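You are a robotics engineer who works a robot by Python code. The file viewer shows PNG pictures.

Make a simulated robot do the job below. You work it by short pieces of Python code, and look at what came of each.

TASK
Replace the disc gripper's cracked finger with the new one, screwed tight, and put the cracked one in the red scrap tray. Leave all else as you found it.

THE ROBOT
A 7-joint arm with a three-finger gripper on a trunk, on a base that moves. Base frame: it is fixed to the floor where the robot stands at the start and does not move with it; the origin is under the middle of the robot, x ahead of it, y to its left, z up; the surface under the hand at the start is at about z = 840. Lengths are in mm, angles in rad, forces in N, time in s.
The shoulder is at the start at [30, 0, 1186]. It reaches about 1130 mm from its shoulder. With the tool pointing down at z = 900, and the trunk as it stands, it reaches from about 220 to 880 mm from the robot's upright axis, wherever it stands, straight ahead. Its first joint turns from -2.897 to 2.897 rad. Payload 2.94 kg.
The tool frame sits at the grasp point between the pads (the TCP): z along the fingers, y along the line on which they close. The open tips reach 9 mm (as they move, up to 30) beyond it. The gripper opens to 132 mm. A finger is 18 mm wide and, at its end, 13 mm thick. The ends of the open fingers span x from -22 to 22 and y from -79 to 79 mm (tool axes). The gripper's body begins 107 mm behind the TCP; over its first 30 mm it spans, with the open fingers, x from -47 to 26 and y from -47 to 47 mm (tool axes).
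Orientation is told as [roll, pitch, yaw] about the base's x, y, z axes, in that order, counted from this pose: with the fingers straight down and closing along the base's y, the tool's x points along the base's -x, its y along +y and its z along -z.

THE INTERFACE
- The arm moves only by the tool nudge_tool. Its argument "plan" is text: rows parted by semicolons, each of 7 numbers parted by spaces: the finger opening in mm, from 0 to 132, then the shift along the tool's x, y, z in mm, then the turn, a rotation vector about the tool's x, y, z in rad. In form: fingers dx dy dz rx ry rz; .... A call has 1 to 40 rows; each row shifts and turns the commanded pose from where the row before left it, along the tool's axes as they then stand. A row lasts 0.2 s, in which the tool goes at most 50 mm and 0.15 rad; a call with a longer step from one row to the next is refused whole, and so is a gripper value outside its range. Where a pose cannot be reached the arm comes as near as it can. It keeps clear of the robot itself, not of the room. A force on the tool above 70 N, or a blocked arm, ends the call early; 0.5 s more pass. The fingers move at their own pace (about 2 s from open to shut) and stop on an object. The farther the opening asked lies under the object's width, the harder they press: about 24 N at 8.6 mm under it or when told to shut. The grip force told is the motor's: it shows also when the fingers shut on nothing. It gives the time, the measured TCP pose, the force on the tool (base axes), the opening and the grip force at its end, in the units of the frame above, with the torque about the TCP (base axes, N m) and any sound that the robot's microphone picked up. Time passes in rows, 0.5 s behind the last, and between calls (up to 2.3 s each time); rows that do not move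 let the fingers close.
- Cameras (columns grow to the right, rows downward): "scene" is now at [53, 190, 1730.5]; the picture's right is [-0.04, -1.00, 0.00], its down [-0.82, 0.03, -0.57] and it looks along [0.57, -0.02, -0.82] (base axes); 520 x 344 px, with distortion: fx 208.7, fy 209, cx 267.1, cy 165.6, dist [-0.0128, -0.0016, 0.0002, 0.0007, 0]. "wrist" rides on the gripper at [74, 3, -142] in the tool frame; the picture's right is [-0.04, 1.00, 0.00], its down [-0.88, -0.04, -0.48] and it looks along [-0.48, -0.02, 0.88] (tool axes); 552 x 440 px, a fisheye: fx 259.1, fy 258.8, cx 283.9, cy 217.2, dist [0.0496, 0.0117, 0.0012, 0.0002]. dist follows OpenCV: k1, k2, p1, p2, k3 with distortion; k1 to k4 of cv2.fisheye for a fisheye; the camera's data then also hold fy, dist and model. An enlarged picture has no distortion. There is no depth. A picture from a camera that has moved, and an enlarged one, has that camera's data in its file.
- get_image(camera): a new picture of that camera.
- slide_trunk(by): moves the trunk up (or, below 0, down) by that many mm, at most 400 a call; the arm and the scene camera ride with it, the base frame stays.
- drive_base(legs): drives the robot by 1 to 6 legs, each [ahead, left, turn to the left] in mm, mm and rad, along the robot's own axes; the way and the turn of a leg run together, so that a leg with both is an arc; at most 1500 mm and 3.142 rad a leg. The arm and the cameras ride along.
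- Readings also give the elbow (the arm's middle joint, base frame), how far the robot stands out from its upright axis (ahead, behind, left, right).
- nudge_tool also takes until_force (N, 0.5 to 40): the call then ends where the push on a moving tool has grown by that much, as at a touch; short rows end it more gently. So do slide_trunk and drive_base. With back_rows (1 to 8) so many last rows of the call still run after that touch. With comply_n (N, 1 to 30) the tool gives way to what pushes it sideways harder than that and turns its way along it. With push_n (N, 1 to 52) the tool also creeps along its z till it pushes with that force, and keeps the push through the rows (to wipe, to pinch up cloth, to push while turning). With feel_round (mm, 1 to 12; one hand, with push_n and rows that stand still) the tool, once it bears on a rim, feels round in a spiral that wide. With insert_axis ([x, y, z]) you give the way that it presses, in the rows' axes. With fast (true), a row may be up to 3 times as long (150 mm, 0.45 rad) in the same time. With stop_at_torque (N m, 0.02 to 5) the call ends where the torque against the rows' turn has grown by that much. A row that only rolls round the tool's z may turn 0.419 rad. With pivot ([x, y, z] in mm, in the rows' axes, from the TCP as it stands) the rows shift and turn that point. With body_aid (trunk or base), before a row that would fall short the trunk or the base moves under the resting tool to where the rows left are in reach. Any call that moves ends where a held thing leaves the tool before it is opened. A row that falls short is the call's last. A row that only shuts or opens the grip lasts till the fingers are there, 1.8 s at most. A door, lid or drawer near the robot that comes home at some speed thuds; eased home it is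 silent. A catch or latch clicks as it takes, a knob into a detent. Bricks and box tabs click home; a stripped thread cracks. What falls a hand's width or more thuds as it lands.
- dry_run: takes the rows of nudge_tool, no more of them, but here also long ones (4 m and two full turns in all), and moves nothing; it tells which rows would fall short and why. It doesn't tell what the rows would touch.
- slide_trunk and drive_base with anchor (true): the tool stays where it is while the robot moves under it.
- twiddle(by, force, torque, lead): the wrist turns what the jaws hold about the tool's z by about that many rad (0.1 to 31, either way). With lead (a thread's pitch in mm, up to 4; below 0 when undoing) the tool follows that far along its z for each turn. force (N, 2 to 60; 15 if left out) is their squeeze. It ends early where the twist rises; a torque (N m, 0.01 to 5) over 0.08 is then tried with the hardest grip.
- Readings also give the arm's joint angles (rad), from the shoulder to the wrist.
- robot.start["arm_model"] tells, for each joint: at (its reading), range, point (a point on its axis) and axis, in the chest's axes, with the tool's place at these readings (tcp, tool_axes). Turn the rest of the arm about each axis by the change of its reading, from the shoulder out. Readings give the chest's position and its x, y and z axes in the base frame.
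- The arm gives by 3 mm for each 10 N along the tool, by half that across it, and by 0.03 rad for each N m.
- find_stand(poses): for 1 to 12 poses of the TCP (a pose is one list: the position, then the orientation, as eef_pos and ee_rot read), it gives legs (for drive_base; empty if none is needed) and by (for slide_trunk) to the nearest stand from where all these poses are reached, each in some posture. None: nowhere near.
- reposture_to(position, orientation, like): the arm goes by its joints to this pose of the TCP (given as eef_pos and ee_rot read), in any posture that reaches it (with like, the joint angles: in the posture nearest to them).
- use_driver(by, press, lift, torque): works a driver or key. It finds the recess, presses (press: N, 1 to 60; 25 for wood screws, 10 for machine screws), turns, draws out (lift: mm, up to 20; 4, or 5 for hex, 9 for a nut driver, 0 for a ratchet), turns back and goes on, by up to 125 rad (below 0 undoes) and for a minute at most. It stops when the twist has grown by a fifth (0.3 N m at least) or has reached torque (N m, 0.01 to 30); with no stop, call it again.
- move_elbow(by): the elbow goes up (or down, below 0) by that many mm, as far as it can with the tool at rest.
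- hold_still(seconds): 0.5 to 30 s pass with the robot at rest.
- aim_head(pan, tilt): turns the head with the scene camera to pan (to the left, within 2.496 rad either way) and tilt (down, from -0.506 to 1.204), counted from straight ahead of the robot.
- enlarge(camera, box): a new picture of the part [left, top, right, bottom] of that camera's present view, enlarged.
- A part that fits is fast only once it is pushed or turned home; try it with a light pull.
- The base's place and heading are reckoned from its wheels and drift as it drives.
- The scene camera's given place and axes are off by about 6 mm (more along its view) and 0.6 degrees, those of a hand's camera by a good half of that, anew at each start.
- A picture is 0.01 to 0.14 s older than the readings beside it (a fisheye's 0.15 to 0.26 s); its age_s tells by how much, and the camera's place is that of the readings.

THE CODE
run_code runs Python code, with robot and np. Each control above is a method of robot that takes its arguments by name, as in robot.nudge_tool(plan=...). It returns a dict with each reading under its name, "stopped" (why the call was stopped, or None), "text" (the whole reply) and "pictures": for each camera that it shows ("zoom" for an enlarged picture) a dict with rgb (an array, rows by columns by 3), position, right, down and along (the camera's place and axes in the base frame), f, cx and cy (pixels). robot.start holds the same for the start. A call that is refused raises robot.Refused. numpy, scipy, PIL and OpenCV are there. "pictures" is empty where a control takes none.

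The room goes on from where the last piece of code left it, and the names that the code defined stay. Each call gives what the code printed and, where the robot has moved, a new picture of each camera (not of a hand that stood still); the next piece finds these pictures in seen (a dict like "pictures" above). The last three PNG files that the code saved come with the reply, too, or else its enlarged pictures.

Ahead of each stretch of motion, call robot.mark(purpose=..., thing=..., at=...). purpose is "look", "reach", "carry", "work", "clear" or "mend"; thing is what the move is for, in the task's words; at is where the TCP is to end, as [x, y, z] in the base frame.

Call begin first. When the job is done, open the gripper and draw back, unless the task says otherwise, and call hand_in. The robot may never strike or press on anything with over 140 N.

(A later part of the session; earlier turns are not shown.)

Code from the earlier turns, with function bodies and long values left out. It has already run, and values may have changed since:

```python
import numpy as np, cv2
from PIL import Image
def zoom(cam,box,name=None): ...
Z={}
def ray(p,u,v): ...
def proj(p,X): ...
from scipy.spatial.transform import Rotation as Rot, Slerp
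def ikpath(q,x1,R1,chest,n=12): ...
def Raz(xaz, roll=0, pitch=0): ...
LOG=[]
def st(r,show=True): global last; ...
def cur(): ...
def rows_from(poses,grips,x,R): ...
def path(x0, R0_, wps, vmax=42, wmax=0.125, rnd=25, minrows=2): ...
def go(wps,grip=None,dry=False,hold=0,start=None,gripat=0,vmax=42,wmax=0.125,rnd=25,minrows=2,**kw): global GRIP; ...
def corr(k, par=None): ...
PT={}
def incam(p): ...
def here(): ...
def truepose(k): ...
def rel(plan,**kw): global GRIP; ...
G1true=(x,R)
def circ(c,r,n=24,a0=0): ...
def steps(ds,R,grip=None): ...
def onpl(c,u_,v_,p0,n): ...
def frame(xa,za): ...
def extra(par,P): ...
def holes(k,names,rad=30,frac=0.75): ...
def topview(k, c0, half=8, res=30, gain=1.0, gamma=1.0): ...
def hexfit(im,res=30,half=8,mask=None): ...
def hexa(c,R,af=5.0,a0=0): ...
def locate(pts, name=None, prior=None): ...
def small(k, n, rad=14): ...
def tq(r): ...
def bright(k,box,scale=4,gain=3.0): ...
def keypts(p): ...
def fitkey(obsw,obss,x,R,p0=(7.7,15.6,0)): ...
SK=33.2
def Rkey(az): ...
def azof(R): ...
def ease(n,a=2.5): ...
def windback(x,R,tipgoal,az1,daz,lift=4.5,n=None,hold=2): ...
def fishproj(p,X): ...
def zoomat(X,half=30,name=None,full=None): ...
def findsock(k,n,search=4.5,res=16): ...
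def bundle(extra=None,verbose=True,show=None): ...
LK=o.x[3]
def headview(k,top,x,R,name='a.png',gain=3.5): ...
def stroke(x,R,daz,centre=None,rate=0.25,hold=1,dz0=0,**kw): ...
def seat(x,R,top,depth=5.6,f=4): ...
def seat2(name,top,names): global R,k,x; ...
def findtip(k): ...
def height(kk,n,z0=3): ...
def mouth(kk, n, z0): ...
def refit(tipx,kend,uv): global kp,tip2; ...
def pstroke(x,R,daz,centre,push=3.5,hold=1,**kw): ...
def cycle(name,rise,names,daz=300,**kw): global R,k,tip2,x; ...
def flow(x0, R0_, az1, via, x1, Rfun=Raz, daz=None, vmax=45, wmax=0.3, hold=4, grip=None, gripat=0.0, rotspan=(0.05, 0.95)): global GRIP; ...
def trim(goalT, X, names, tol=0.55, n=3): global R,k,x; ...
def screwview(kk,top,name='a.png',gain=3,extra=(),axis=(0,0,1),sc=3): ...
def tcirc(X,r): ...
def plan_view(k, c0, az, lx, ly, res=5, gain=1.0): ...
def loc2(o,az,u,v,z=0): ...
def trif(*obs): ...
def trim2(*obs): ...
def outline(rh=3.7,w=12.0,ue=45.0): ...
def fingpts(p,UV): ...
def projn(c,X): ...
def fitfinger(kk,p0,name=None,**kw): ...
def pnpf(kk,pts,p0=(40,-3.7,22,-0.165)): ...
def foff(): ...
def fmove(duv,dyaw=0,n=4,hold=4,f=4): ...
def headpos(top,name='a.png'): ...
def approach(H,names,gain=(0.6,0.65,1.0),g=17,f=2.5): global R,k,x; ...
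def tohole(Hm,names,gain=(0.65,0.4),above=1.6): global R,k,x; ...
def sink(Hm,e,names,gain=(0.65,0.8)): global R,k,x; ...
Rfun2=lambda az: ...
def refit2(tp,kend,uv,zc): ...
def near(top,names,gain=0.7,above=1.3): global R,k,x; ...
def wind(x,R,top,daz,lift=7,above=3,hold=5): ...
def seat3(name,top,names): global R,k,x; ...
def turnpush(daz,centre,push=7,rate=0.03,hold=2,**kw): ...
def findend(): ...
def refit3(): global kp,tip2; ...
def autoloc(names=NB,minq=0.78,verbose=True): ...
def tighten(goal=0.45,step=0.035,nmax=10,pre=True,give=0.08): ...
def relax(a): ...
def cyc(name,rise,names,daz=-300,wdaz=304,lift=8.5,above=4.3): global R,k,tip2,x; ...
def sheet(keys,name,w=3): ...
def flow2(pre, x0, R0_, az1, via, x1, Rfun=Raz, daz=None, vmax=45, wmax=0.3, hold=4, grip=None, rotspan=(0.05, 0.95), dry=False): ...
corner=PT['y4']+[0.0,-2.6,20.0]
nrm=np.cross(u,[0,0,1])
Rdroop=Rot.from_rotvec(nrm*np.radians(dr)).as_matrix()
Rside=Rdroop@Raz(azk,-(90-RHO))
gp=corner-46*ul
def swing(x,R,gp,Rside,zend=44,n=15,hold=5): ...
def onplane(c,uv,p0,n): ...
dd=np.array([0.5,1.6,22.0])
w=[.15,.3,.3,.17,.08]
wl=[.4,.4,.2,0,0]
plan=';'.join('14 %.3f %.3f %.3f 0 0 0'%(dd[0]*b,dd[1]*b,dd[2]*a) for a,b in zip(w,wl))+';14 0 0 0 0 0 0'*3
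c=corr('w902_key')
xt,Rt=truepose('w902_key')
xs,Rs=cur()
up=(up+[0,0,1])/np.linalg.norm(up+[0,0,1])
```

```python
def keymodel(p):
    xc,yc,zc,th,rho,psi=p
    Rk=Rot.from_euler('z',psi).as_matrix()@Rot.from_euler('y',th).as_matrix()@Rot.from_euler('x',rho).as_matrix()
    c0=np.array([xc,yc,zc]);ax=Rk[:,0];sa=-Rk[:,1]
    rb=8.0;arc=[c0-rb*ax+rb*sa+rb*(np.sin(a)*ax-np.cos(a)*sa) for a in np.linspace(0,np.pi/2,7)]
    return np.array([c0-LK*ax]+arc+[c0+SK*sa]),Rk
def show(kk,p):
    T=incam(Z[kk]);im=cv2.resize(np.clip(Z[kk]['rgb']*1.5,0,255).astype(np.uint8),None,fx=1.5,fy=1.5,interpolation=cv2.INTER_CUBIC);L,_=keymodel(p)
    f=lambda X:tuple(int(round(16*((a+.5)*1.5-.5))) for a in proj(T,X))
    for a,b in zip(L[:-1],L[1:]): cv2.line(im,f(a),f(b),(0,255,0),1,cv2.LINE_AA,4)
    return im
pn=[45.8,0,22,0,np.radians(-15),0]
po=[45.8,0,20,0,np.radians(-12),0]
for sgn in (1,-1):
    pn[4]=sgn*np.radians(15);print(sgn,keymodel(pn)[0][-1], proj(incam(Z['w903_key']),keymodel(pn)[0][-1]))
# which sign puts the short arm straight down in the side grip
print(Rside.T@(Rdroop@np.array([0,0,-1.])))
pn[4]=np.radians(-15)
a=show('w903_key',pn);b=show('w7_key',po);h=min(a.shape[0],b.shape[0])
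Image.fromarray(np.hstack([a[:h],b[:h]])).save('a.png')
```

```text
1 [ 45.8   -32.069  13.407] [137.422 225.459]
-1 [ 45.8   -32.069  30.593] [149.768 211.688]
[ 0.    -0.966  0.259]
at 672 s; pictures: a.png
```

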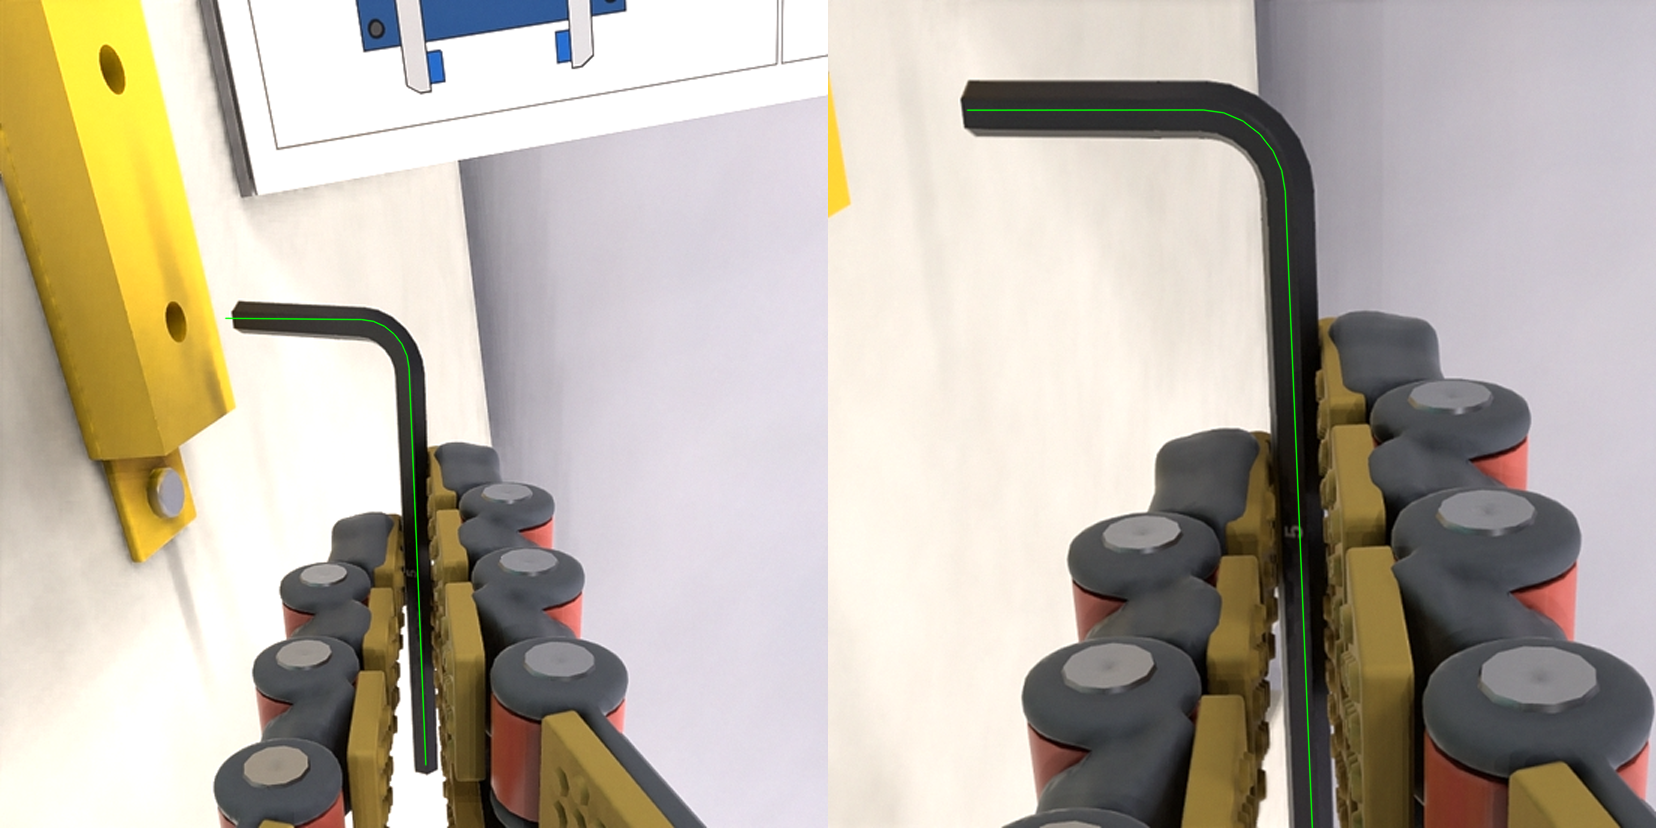

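```python
Z['w903_k2']=zoom('wrist',[230,115,305,175])
out=[]
for rho in (-15,-19,-23):
    pn=[45.9,0,22,0,np.radians(rho),0];L,Rk=keymodel(pn)
    T=incam(Z['w903_k2']);im=np.clip(Z['w903_k2']['rgb']*2.0,0,255).astype(np.uint8).copy()
    f=lambda X:tuple(int(round(16*a)) for a in proj(T,X))
    # hex prism edges of the short arm, vertex in the plane of the L
    sa=-Rk[:,1];ax_=Rk[:,0];nz=Rk[:,2];tip=L[-1]
    H=[2.887*(np.cos(a)*ax_+np.sin(a)*nz) for a in np.arange(7)*np.pi/3]
    for a,b in zip(H[:-1],H[1:]): cv2.line(im,f(tip-0.4*sa+a),f(tip-0.4*sa+b),(0,255,0),1,cv2.LINE_AA,4)
    for a in (H[0],H[3],H[4]): cv2.line(im,f(tip-0.4*sa+a),f(tip-24*sa+a),(0,255,0),1,cv2.LINE_AA,4)
    for a in (2.887*sa,-2.887*sa): cv2.line(im,f(L[1]+a),f(L[1]-20*ax_+a),(0,255,0),1,cv2.LINE_AA,4)
    out.append(im)
Image.fromarray(np.hstack(out)).save('a.png')
```

```text
at 672 s; pictures: a.png
```

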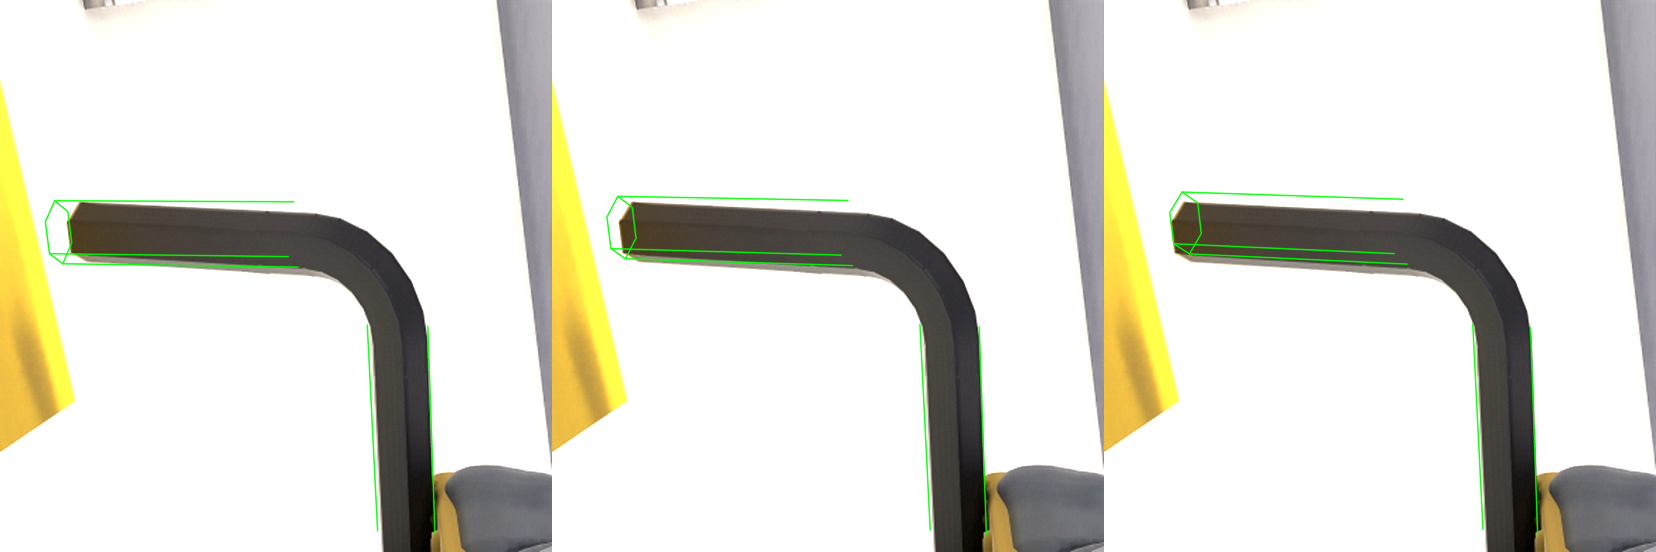

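```python
Z['s903_key']=zoom('scene',[368,147,398,172])
xt,Rt=truepose('w903_key');c=corr('s903_key');out=[]
for rho in (-15,-20,-25):
    pn=[45.3,0,22,0,np.radians(rho),0];L,Rk=keymodel(pn);W=xt+L@Rt.T
    im=cv2.resize(np.clip(Z['s903_key']['rgb']*1.3,0,255).astype(np.uint8),None,fx=1,fy=1).copy()
    f=lambda X:tuple(int(round(16*a)) for a in proj(c,X))
    for a,b in zip(W[:-1],W[1:]): cv2.line(im,f(a),f(b),(0,255,0),1,cv2.LINE_AA,4)
    for n_ in ('y4','y3'): cv2.circle(im,f(PT[n_]),32,(255,0,0),1,cv2.LINE_AA,4)
    out.append(im)
Image.fromarray(np.hstack(out)).save('a.png')
Z['w903_k3']=zoom('wrist',[265,215,315,265],'b.png')
```

```text
at 672 s; pictures: a.png, b.png
```

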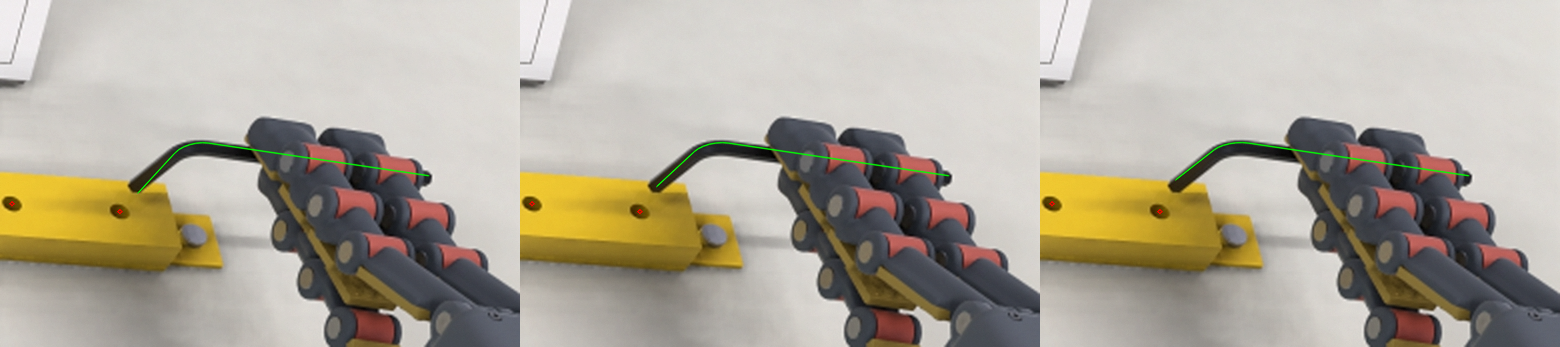

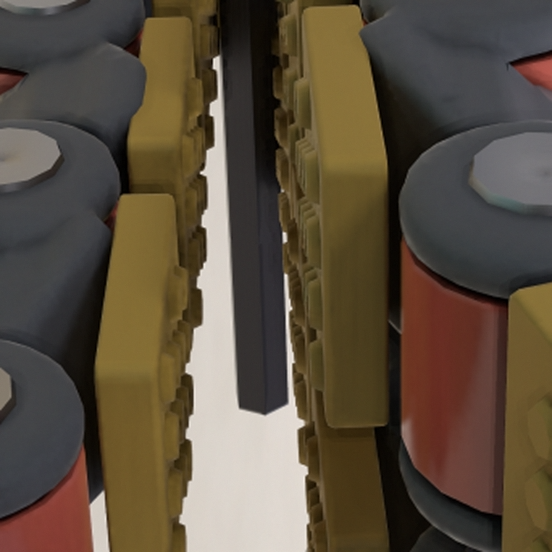

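```python
cornerW=G1true[0]+G1true[1]@np.array([45.8,0,21.0]);print('corner',cornerW)
c6=corr('w5_key');L,_=keymodel([45.8,0,21.0,0,np.radians(-12),0]);W0=G1true[0]+L@G1true[1].T;print(W0.round(1))
im=Z['w5_key']['rgb'].copy();f=lambda X:tuple(int(round(16*a)) for a in proj(c6,X))
for a,b in zip(W0[:-1],W0[1:]): cv2.line(im,f(a),f(b),(0,255,0),1,cv2.LINE_AA,4)
Image.fromarray(im).save('a.png')
Rfin=Raz(-96.8,23);xfin=cornerW-Rfin@np.array([45.2,0,22.3]);print(xfin)
xs,Rs=cur()
wps=[([755,-205,975],Raz(-262,-62)),([690,120,1010],Raz(-200,-18)),([610,420,985],Raz(-122,12)),(xfin+[0,0,48],Raz(-98,22)),(xfin+[0,0,15],Rfin)]
P=path(xs,Rs,wps,45,0.14,25,2);print(len(P))
r=go(wps,grip=0,dry=True,vmax=45,wmax=0.14,hold=0)
q=np.array(last['joint angles']);ch=np.array(last['chest position'])
for p in P:
    q,e,m6=ikpath(q,p[0],p[1],ch,n=2);print(p[0].round(),q.round(2),e)
```

```text
corner [590.706 468.151 854.162]
[[601.6 559.2 854. ]
 [591.7 476.1 854.2]
 [591.7 474.  854.2]
 [592.2 472.  854.2]
 [593.3 470.2 854.1]
 [594.8 468.7 854.1]
 [596.6 467.7 854.1]
 [598.6 467.2 854.1]
 [623.7 464.2 854. ]]
[587.406 514.065 874.689]
28
28 rows every row is in reach
[ 776. -270.  911.] [ 0.85  0.33  1.42  0.83  2.12  0.92 -0.98] 0.0
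[ 768. -247.  934.] [ 0.84  0.23  1.4   0.92  1.99  0.88 -0.94] 0.0
[ 759. -218.  961.] [ 0.83  0.12  1.36  1.03  1.81  0.84 -0.86] 0.0
[ 751. -186.  977.] [ 0.81  0.05  1.32  1.12  1.66  0.81 -0.81] 0.0
[ 744. -152.  981.] [ 0.77  0.    1.29  1.18  1.53  0.79 -0.78] 0.0
[ 737. -117.  984.] [ 0.72 -0.03  1.25  1.24  1.39  0.77 -0.74] 0.0
[730. -82. 988.] [ 0.67 -0.06  1.2   1.3   1.26  0.75 -0.69] 0.0
[724. -48. 992.] [ 0.61 -0.08  1.15  1.35  1.12  0.73 -0.62] 0.0
[717. -13. 996.] [ 0.54 -0.09  1.1   1.39  0.97  0.72 -0.53] 0.0
[710.  22. 999.] [ 0.46 -0.09  1.05  1.43  0.82  0.72 -0.44] 0.0
[ 703.   56. 1003.] [ 0.38 -0.09  1.    1.45  0.68  0.74 -0.34] 0.0
[ 696.   91. 1007.] [ 0.29 -0.07  0.96  1.46  0.54  0.77 -0.24] 0.0
[ 689.  124. 1009.] [ 0.2  -0.06  0.93  1.46  0.43  0.81 -0.17] 0.0
[ 681.  154. 1007.] [ 0.12 -0.09  0.94  1.49  0.37  0.78 -0.19] 0.0
[ 673.  183. 1005.] [ 0.04 -0.11  0.95  1.51  0.31  0.75 -0.21] 0.0
[ 666.  212. 1002.] [-0.04 -0.13  0.95  1.53  0.25  0.73 -0.21] 0.0
[ 658.  241. 1000.] [-0.12 -0.13  0.95  1.54  0.18  0.71 -0.21] 0.0
[650. 269. 998.] [-0.21 -0.14  0.96  1.54  0.1   0.7  -0.2 ] 0.0
[642. 298. 995.] [-0.29 -0.14  0.96  1.54  0.02  0.69 -0.18] 0.0
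[635. 327. 993.] [-0.38 -0.13  0.96  1.54 -0.06  0.69 -0.17] 0.0
[627. 356. 990.] [-0.46 -0.12  0.96  1.52 -0.14  0.69 -0.16] 0.0
[619. 385. 988.] [-0.55 -0.1   0.96  1.51 -0.21  0.7  -0.15] 0.0
[612. 414. 984.] [-0.63 -0.07  0.97  1.48 -0.29  0.71 -0.15] 0.0
[604. 443. 970.] [-0.7  -0.06  0.99  1.47 -0.37  0.66 -0.13] 0.0
[598. 472. 951.] [-0.77 -0.04  1.03  1.45 -0.48  0.61 -0.09] 0.0
[591. 500. 931.] [-0.83 -0.02  1.08  1.41 -0.6   0.56 -0.04] 0.0
[587. 514. 907.] [-0.86  0.    1.14  1.37 -0.7   0.52  0.02] 0.0
[587. 514. 890.] [-0.86  0.02  1.17  1.34 -0.75  0.49  0.06] 0.0
at 672 s; pictures: scene, wrist, a.png
```

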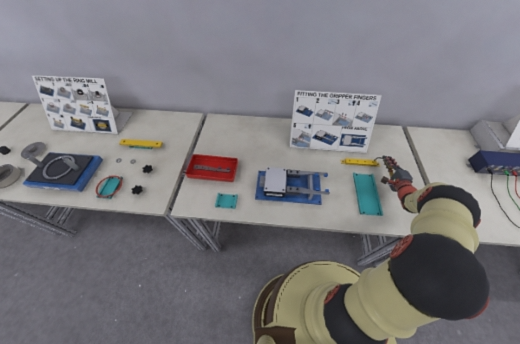

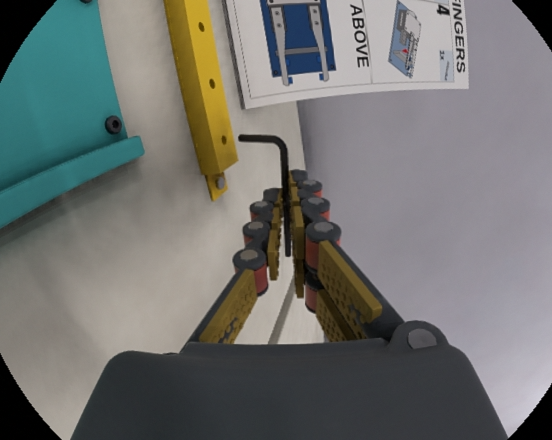

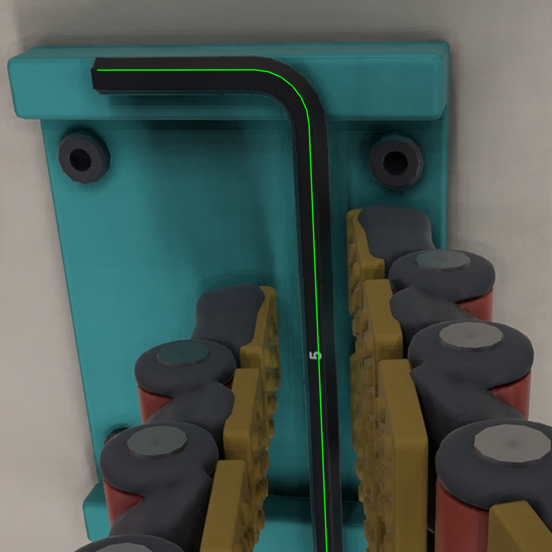

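```python
robot.mark(purpose='carry',thing='hex key, back to its stand',at=[587,514,875])
r=go(wps,grip=0,vmax=45,wmax=0.14,hold=5)
x,R,k=autoloc(('ks1','ks2','ks3','ks4'),minq=0.6,verbose=True);print(x,x-xfin)
Z['w904_key']=zoom('wrist',[200,80,370,280],'a.png');Z['s904_key']=zoom('scene',[205,175,255,220],'b.png')
```

```text
t 679.2 stopped None pos [588.8, 513.1, 889.0] rot [-0.399, 0.001, 1.448] F [-0.6, 0.0, -0.2] M [-0.01, 0.01, 0.01] w 5.2 gf 22.7 q [-0.857, 0.019, 1.133, 1.405, -0.787, 0.473, 0.096]
  rows 33 err [ 1.394 -0.965 -0.689] [-0.001  0.003 -0.004]
[('ks1', 0.96, -1.2, -0.2), ('ks2', 0.38, -0.7, 0.8), ('ks3', 1.0, -1.3, -0.2), ('ks4', 0.42, -3.9, -2.2)]
loc w180 [0.96  0.064 0.363] [ 0.043 -0.337 -0.004] res mm [0.01 0.01]
[587.64  513.491 889.262] [ 0.234 -0.574 14.573]
at 679 s; pictures: scene, wrist, a.png, b.png
```

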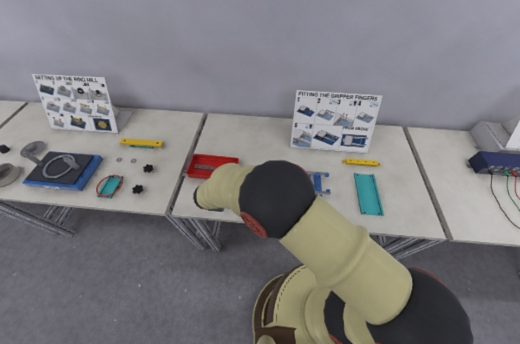

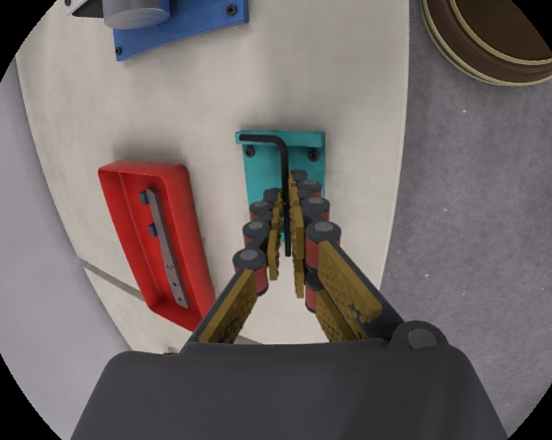

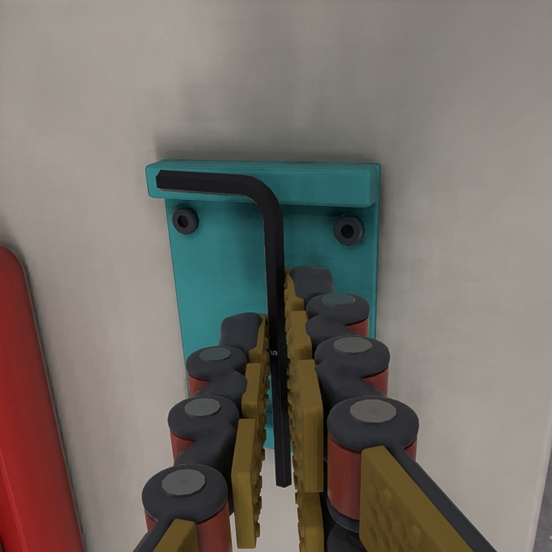

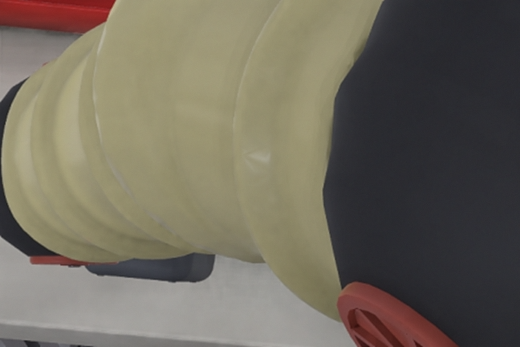

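```python
Z['w904_k2']=zoom('wrist',[230,115,305,175])
out=[]
for rho in (-24,-27,-30):
    pn=[45.0,0,22,0,np.radians(rho),0];L,Rk=keymodel(pn)
    T=incam(Z['w904_k2']);im=np.clip(Z['w904_k2']['rgb']*2.0,0,255).astype(np.uint8).copy()
    f=lambda X:tuple(int(round(16*a)) for a in proj(T,X))
    sa=-Rk[:,1];ax_=Rk[:,0];nz=Rk[:,2];tip=L[-1]
    H=[2.887*(np.cos(a)*ax_+np.sin(a)*nz) for a in np.arange(7)*np.pi/3]
    for a,b in zip(H[:-1],H[1:]): cv2.line(im,f(tip-0.4*sa+a),f(tip-0.4*sa+b),(0,255,0),1,cv2.LINE_AA,4)
    for a in (H[0],H[3]): cv2.line(im,f(tip-0.4*sa+a),f(tip-24*sa+a),(0,255,0),1,cv2.LINE_AA,4)
    out.append(im)
Image.fromarray(np.hstack(out)).save('a.png')
Z['w904_k3']=zoom('wrist',[265,215,315,265],'b.png')
for rho in (-24,-27,-30):
    L,_=keymodel([45.0,0,22,0,np.radians(rho),0]);W=x+L@R.T;print(rho,W[[0,1,-1]].round(1))
```

```text
-24 [[601.7 558.8 868.8]
 [591.7 475.7 869.1]
 [623.6 463.7 868.4]]
-27 [[601.7 558.8 868.8]
 [591.7 475.7 869.1]
 [623.6 463.8 866.7]]
-30 [[601.7 558.8 868.8]
 [591.7 475.7 869.1]
 [623.4 463.8 864.9]]
at 679 s; pictures: a.png, b.png
```

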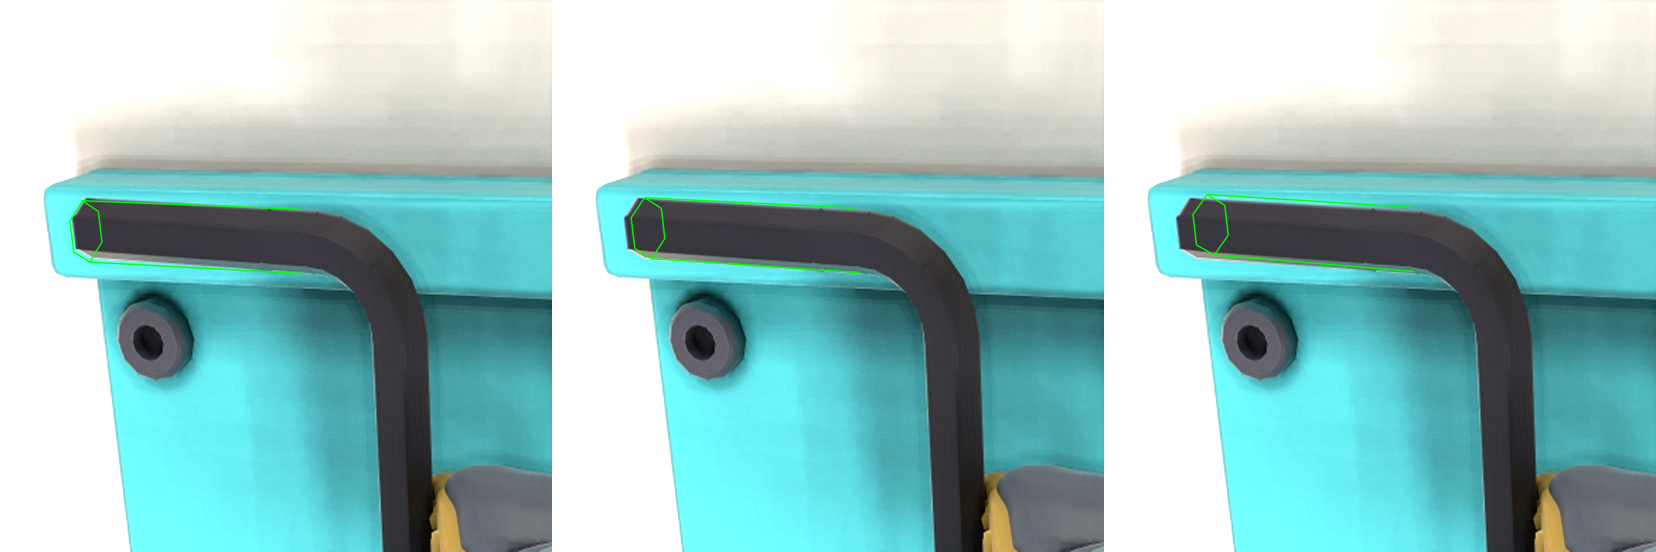

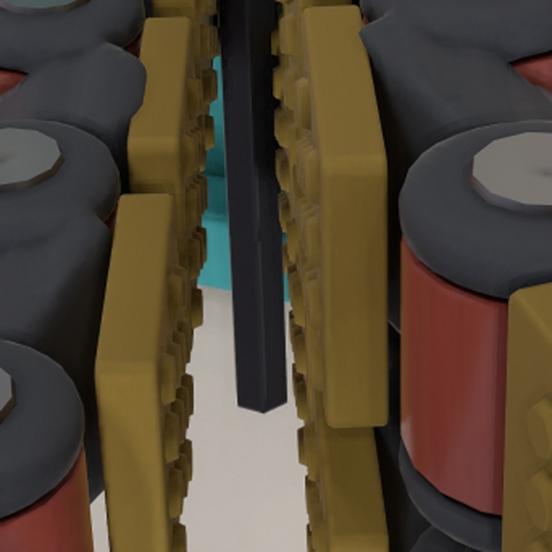

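```python
ds=[[0,0.3,-3],[0,0.3,-4],[0,0,-3],[0,0,-1.5],[0,0,-1.2],[0,0,-1],[0,0,-0.8],[0,0,-0.6]]+[[0,0,0]]*2
r=rel(steps(ds,R,0),until_force=2.5)
x,R,k=autoloc(('ks1','ks3'),minq=0.6,verbose=True);print(x-xfin)
L,_=keymodel([45.0,0,22,0,np.radians(-26),0]);W=x+L@R.T;print(W[[0,1,-1]].round(1))
Z['w905_key']=zoom('wrist',[215,105,345,275],'a.png')
```

```text
t 681.4 stopped None pos [589.8, 514.9, 875.2] rot [-0.399, 0.003, 1.448] F [0.4, 0.2, -1.4] M [-0.03, 0.02, -0.01] w 5.2 gf 22.7 q [-0.857, 0.042, 1.152, 1.379, -0.808, 0.464, 0.122]
[('ks1', 0.95, 0.3, 2.3), ('ks3', 0.99, 0.2, 2.4)]
loc w181 [-0.464 -2.361  0.389] [-0.41  -0.019 -0.343] res mm [0.03 0.04]
[ 1.249 -0.398  0.621]
[[602.8 559.  854.9]
 [592.7 475.9 855.1]
 [624.6 463.9 853.3]]
at 681 s; pictures: scene, wrist, a.png
```

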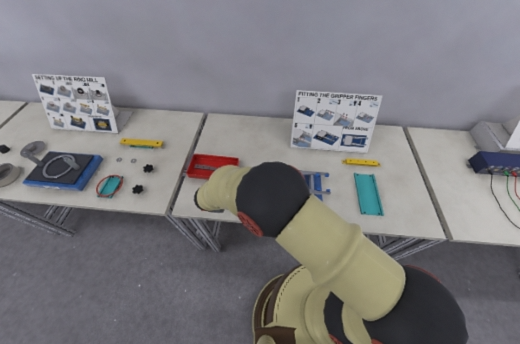

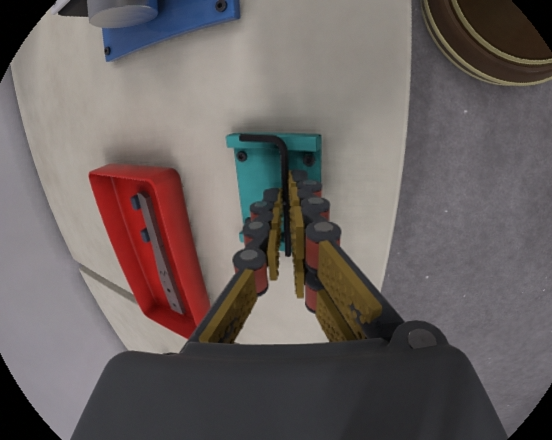

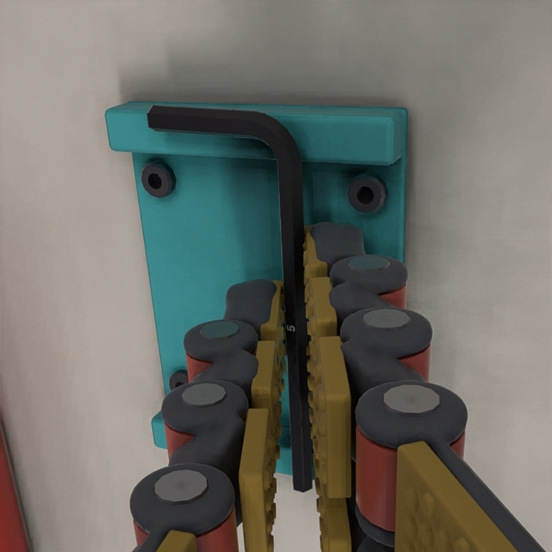

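```python
ds=[[-0.3,0.8,0],[-0.3,0.7,-0.3],[0,0,-0.4]]+[[0,0,0]]*2
r=rel(steps(ds,R,0),until_force=2.5)
x,R,k=autoloc(('ks1','ks3'),minq=0.6,verbose=False);print(x-xfin)
L,_=keymodel([45.0,0,22,0,np.radians(-26),0]);W=x+L@R.T;print(W[[0,1,-1]].round(1))
Z['w906_key']=zoom('wrist',[215,105,345,275],'a.png')
```

```text
t 683.0 stopped stopped in row 5: the force on the tool changed by as much as was asked; the commanded pose now lies on the row's line, as far along as the tool got pos [588.1, 514.7, 874.9] rot [-0.399, 0.001, 1.448] F [0.1, -0.3, 0.6] M [0.05, -0.01, 0.01] w 5.2 gf 22.9 q [-0.862, 0.04, 1.154, 1.379, -0.81, 0.464, 0.127]
[-1.108  0.82   0.905]
[[600.4 560.2 855.2]
 [590.3 477.1 855.4]
 [622.3 465.1 853.7]]
at 683 s; pictures: scene, wrist, a.png
```

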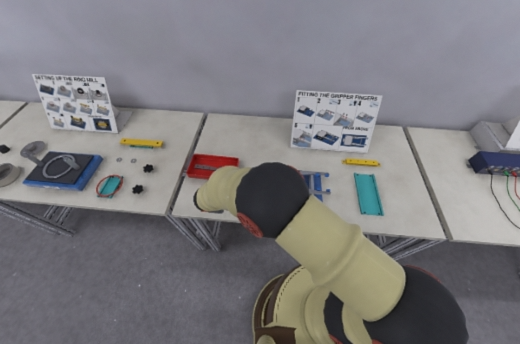

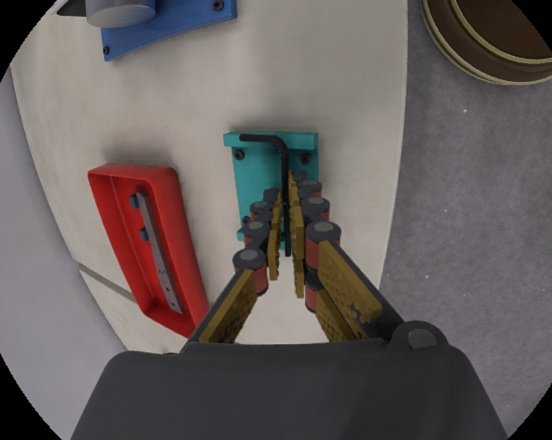

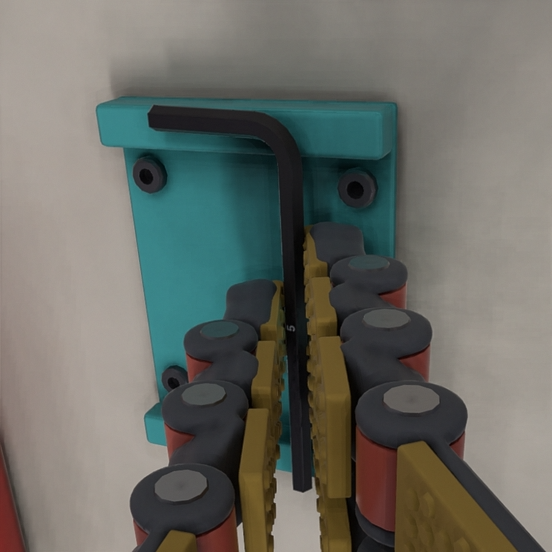

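```python
robot.mark(purpose='clear',thing='hex key',at=[575,515,905])
r=rel('11 0 0 -0.4 0 0 0;11 0 0 0 0 0 0;11 0 0 0 0 0 0;11 0 0 0 0 0 0')
Z['w907_key']=zoom('wrist',[215,105,345,275],'a.png')
```

```text
t 684.6 stopped None pos [588.0, 514.8, 875.1] rot [-0.399, 0.003, 1.448] F [-0.3, -0.1, -0.6] M [-0.02, 0.0, 0.0] w 10.5 gf 0.1 q [-0.862, 0.042, 1.152, 1.379, -0.806, 0.466, 0.124]
at 685 s; pictures: scene, wrist, a.png
```

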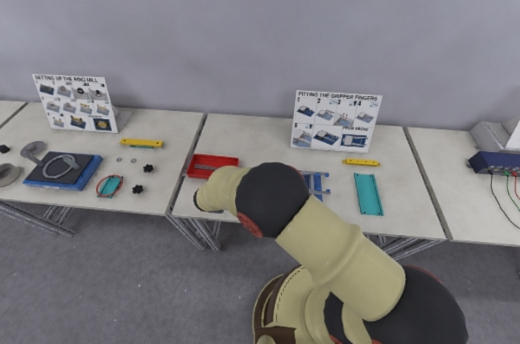

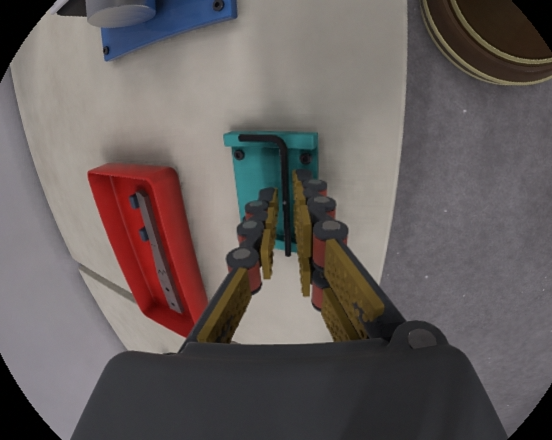

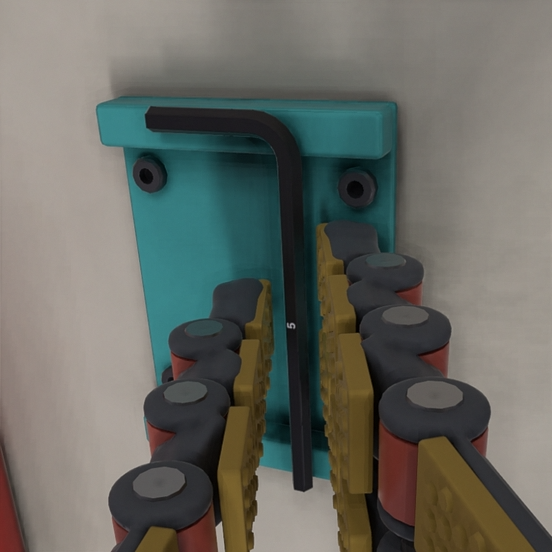

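```python
xs,Rs=cur();xe=np.array([570,290,1085.]);Re=Raz(-96.8,0)
robot.mark(purpose='clear',thing='hex key',at=[570,290,1085])
P=[(xs-Rs[:,2]*d,Rs) for d in (3,9,20)]
P+=path(P[-1][0],Rs,[(xs-Rs[:,2]*85,Raz(-96.8,20)),([560,440,1040],Raz(-96.8,10)),(xe,Re)],42,0.125,30,2)
P+=[P[-1]]*3
G=[11]*4+[132]*(len(P)-4)
plan=rows_from(P,G,xs,Rs);print(robot.dry_run(plan=plan)['text'])
r=rel(plan)
```

```text
every row is in reach
t 687.9 stopped None pos [568.3, 289.2, 1087.0] rot [-0.003, -0.004, 1.449] F [1.5, -0.6, 0.3] M [-0.03, -0.02, -0.03] w 131.8 gf 0.0 q [-0.319, -0.265, 0.717, 1.799, 0.003, 0.883, -1.134]
at 688 s; pictures: scene, wrist
```

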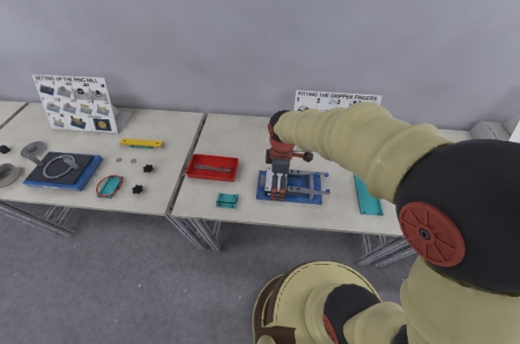

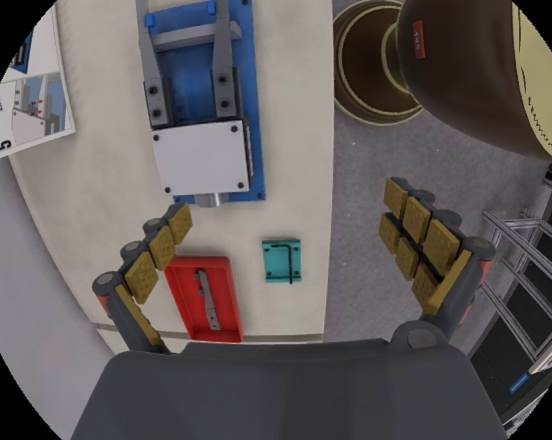

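```python
a=zoom('wrist',[130,0,270,140])['rgb'];b=zoom('wrist',[195,60,255,125])['rgb'];c_=zoom('wrist',[155,225,315,350])['rgb']
Image.fromarray(np.clip(np.hstack([a,b,c_])*1.25,0,255).astype(np.uint8)).save('a.png')
s1=zoom('scene',[275,160,340,210])['rgb'];s2=zoom('scene',[175,145,255,215])['rgb'];s3=zoom('scene',[280,170,312,200])['rgb']
Image.fromarray(np.clip(np.hstack([s1,s2,s3])*1.15,0,255).astype(np.uint8)).save('b.png')
Image.fromarray(np.hstack([cv2.resize(Z['s1_fix']['rgb'],(520,344)),cv2.resize(Z['s_key']['rgb'],(520,344)),robot.start['pictures']['scene']['rgb']])).save('c.png')
print([ (l['time_s'],l['text'][-200:]) for l in LOG if any(w in l.get('text','').lower() for w in ('thud','crack','sound'))])
```

```text
[]
at 688 s; pictures: a.png, b.png, c.png
```

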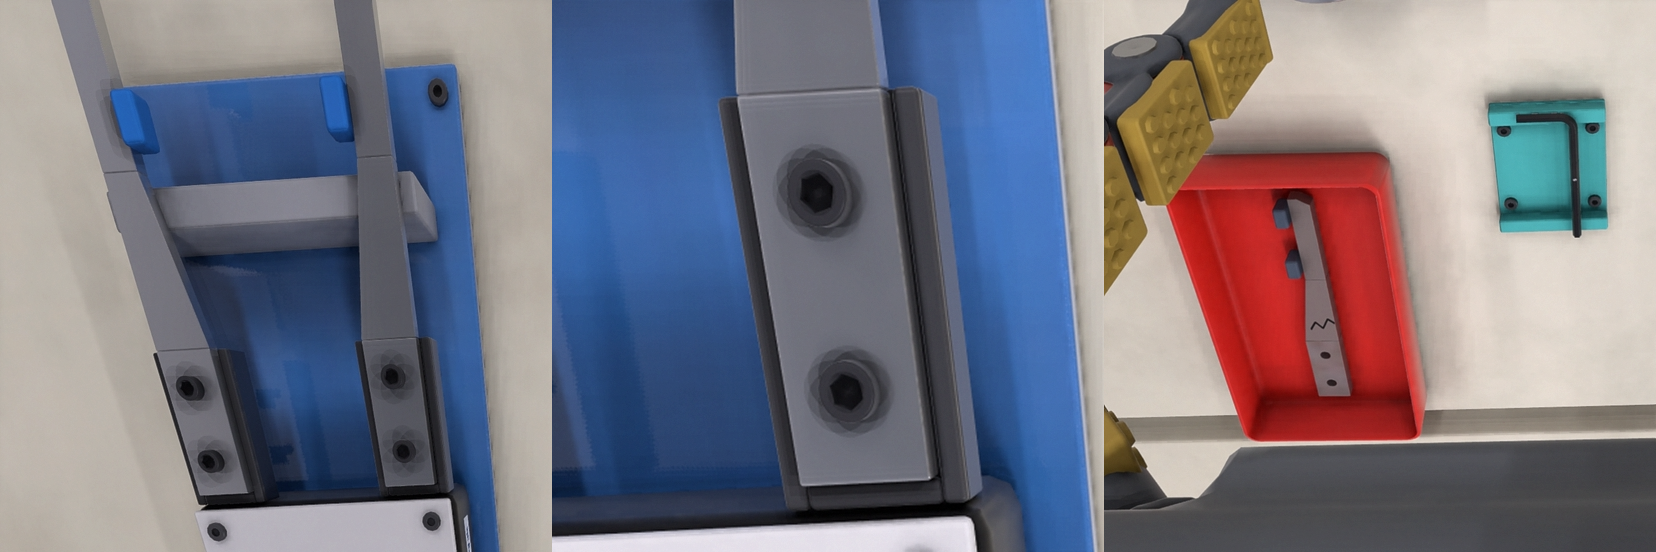

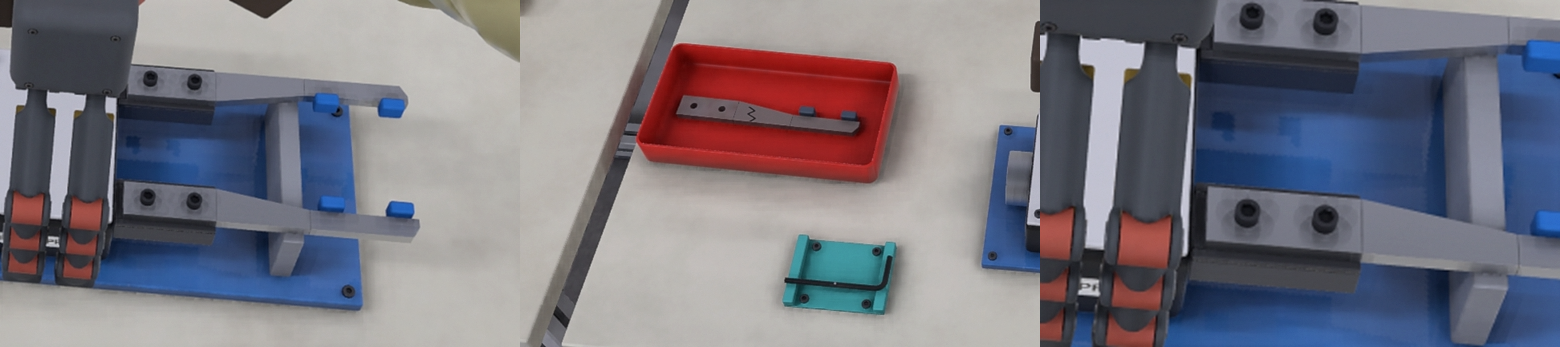

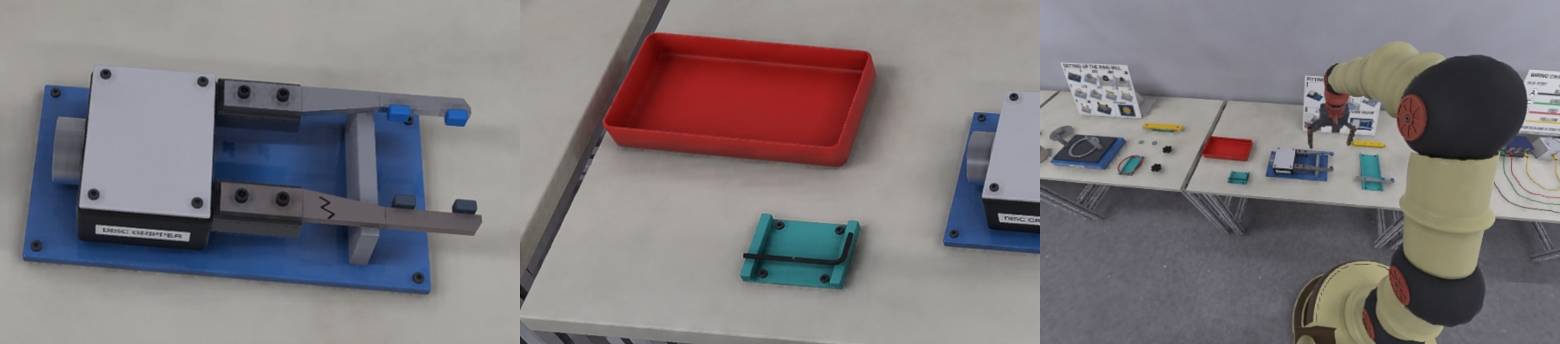

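Request:
hand_in()

```text
Handed in.
```

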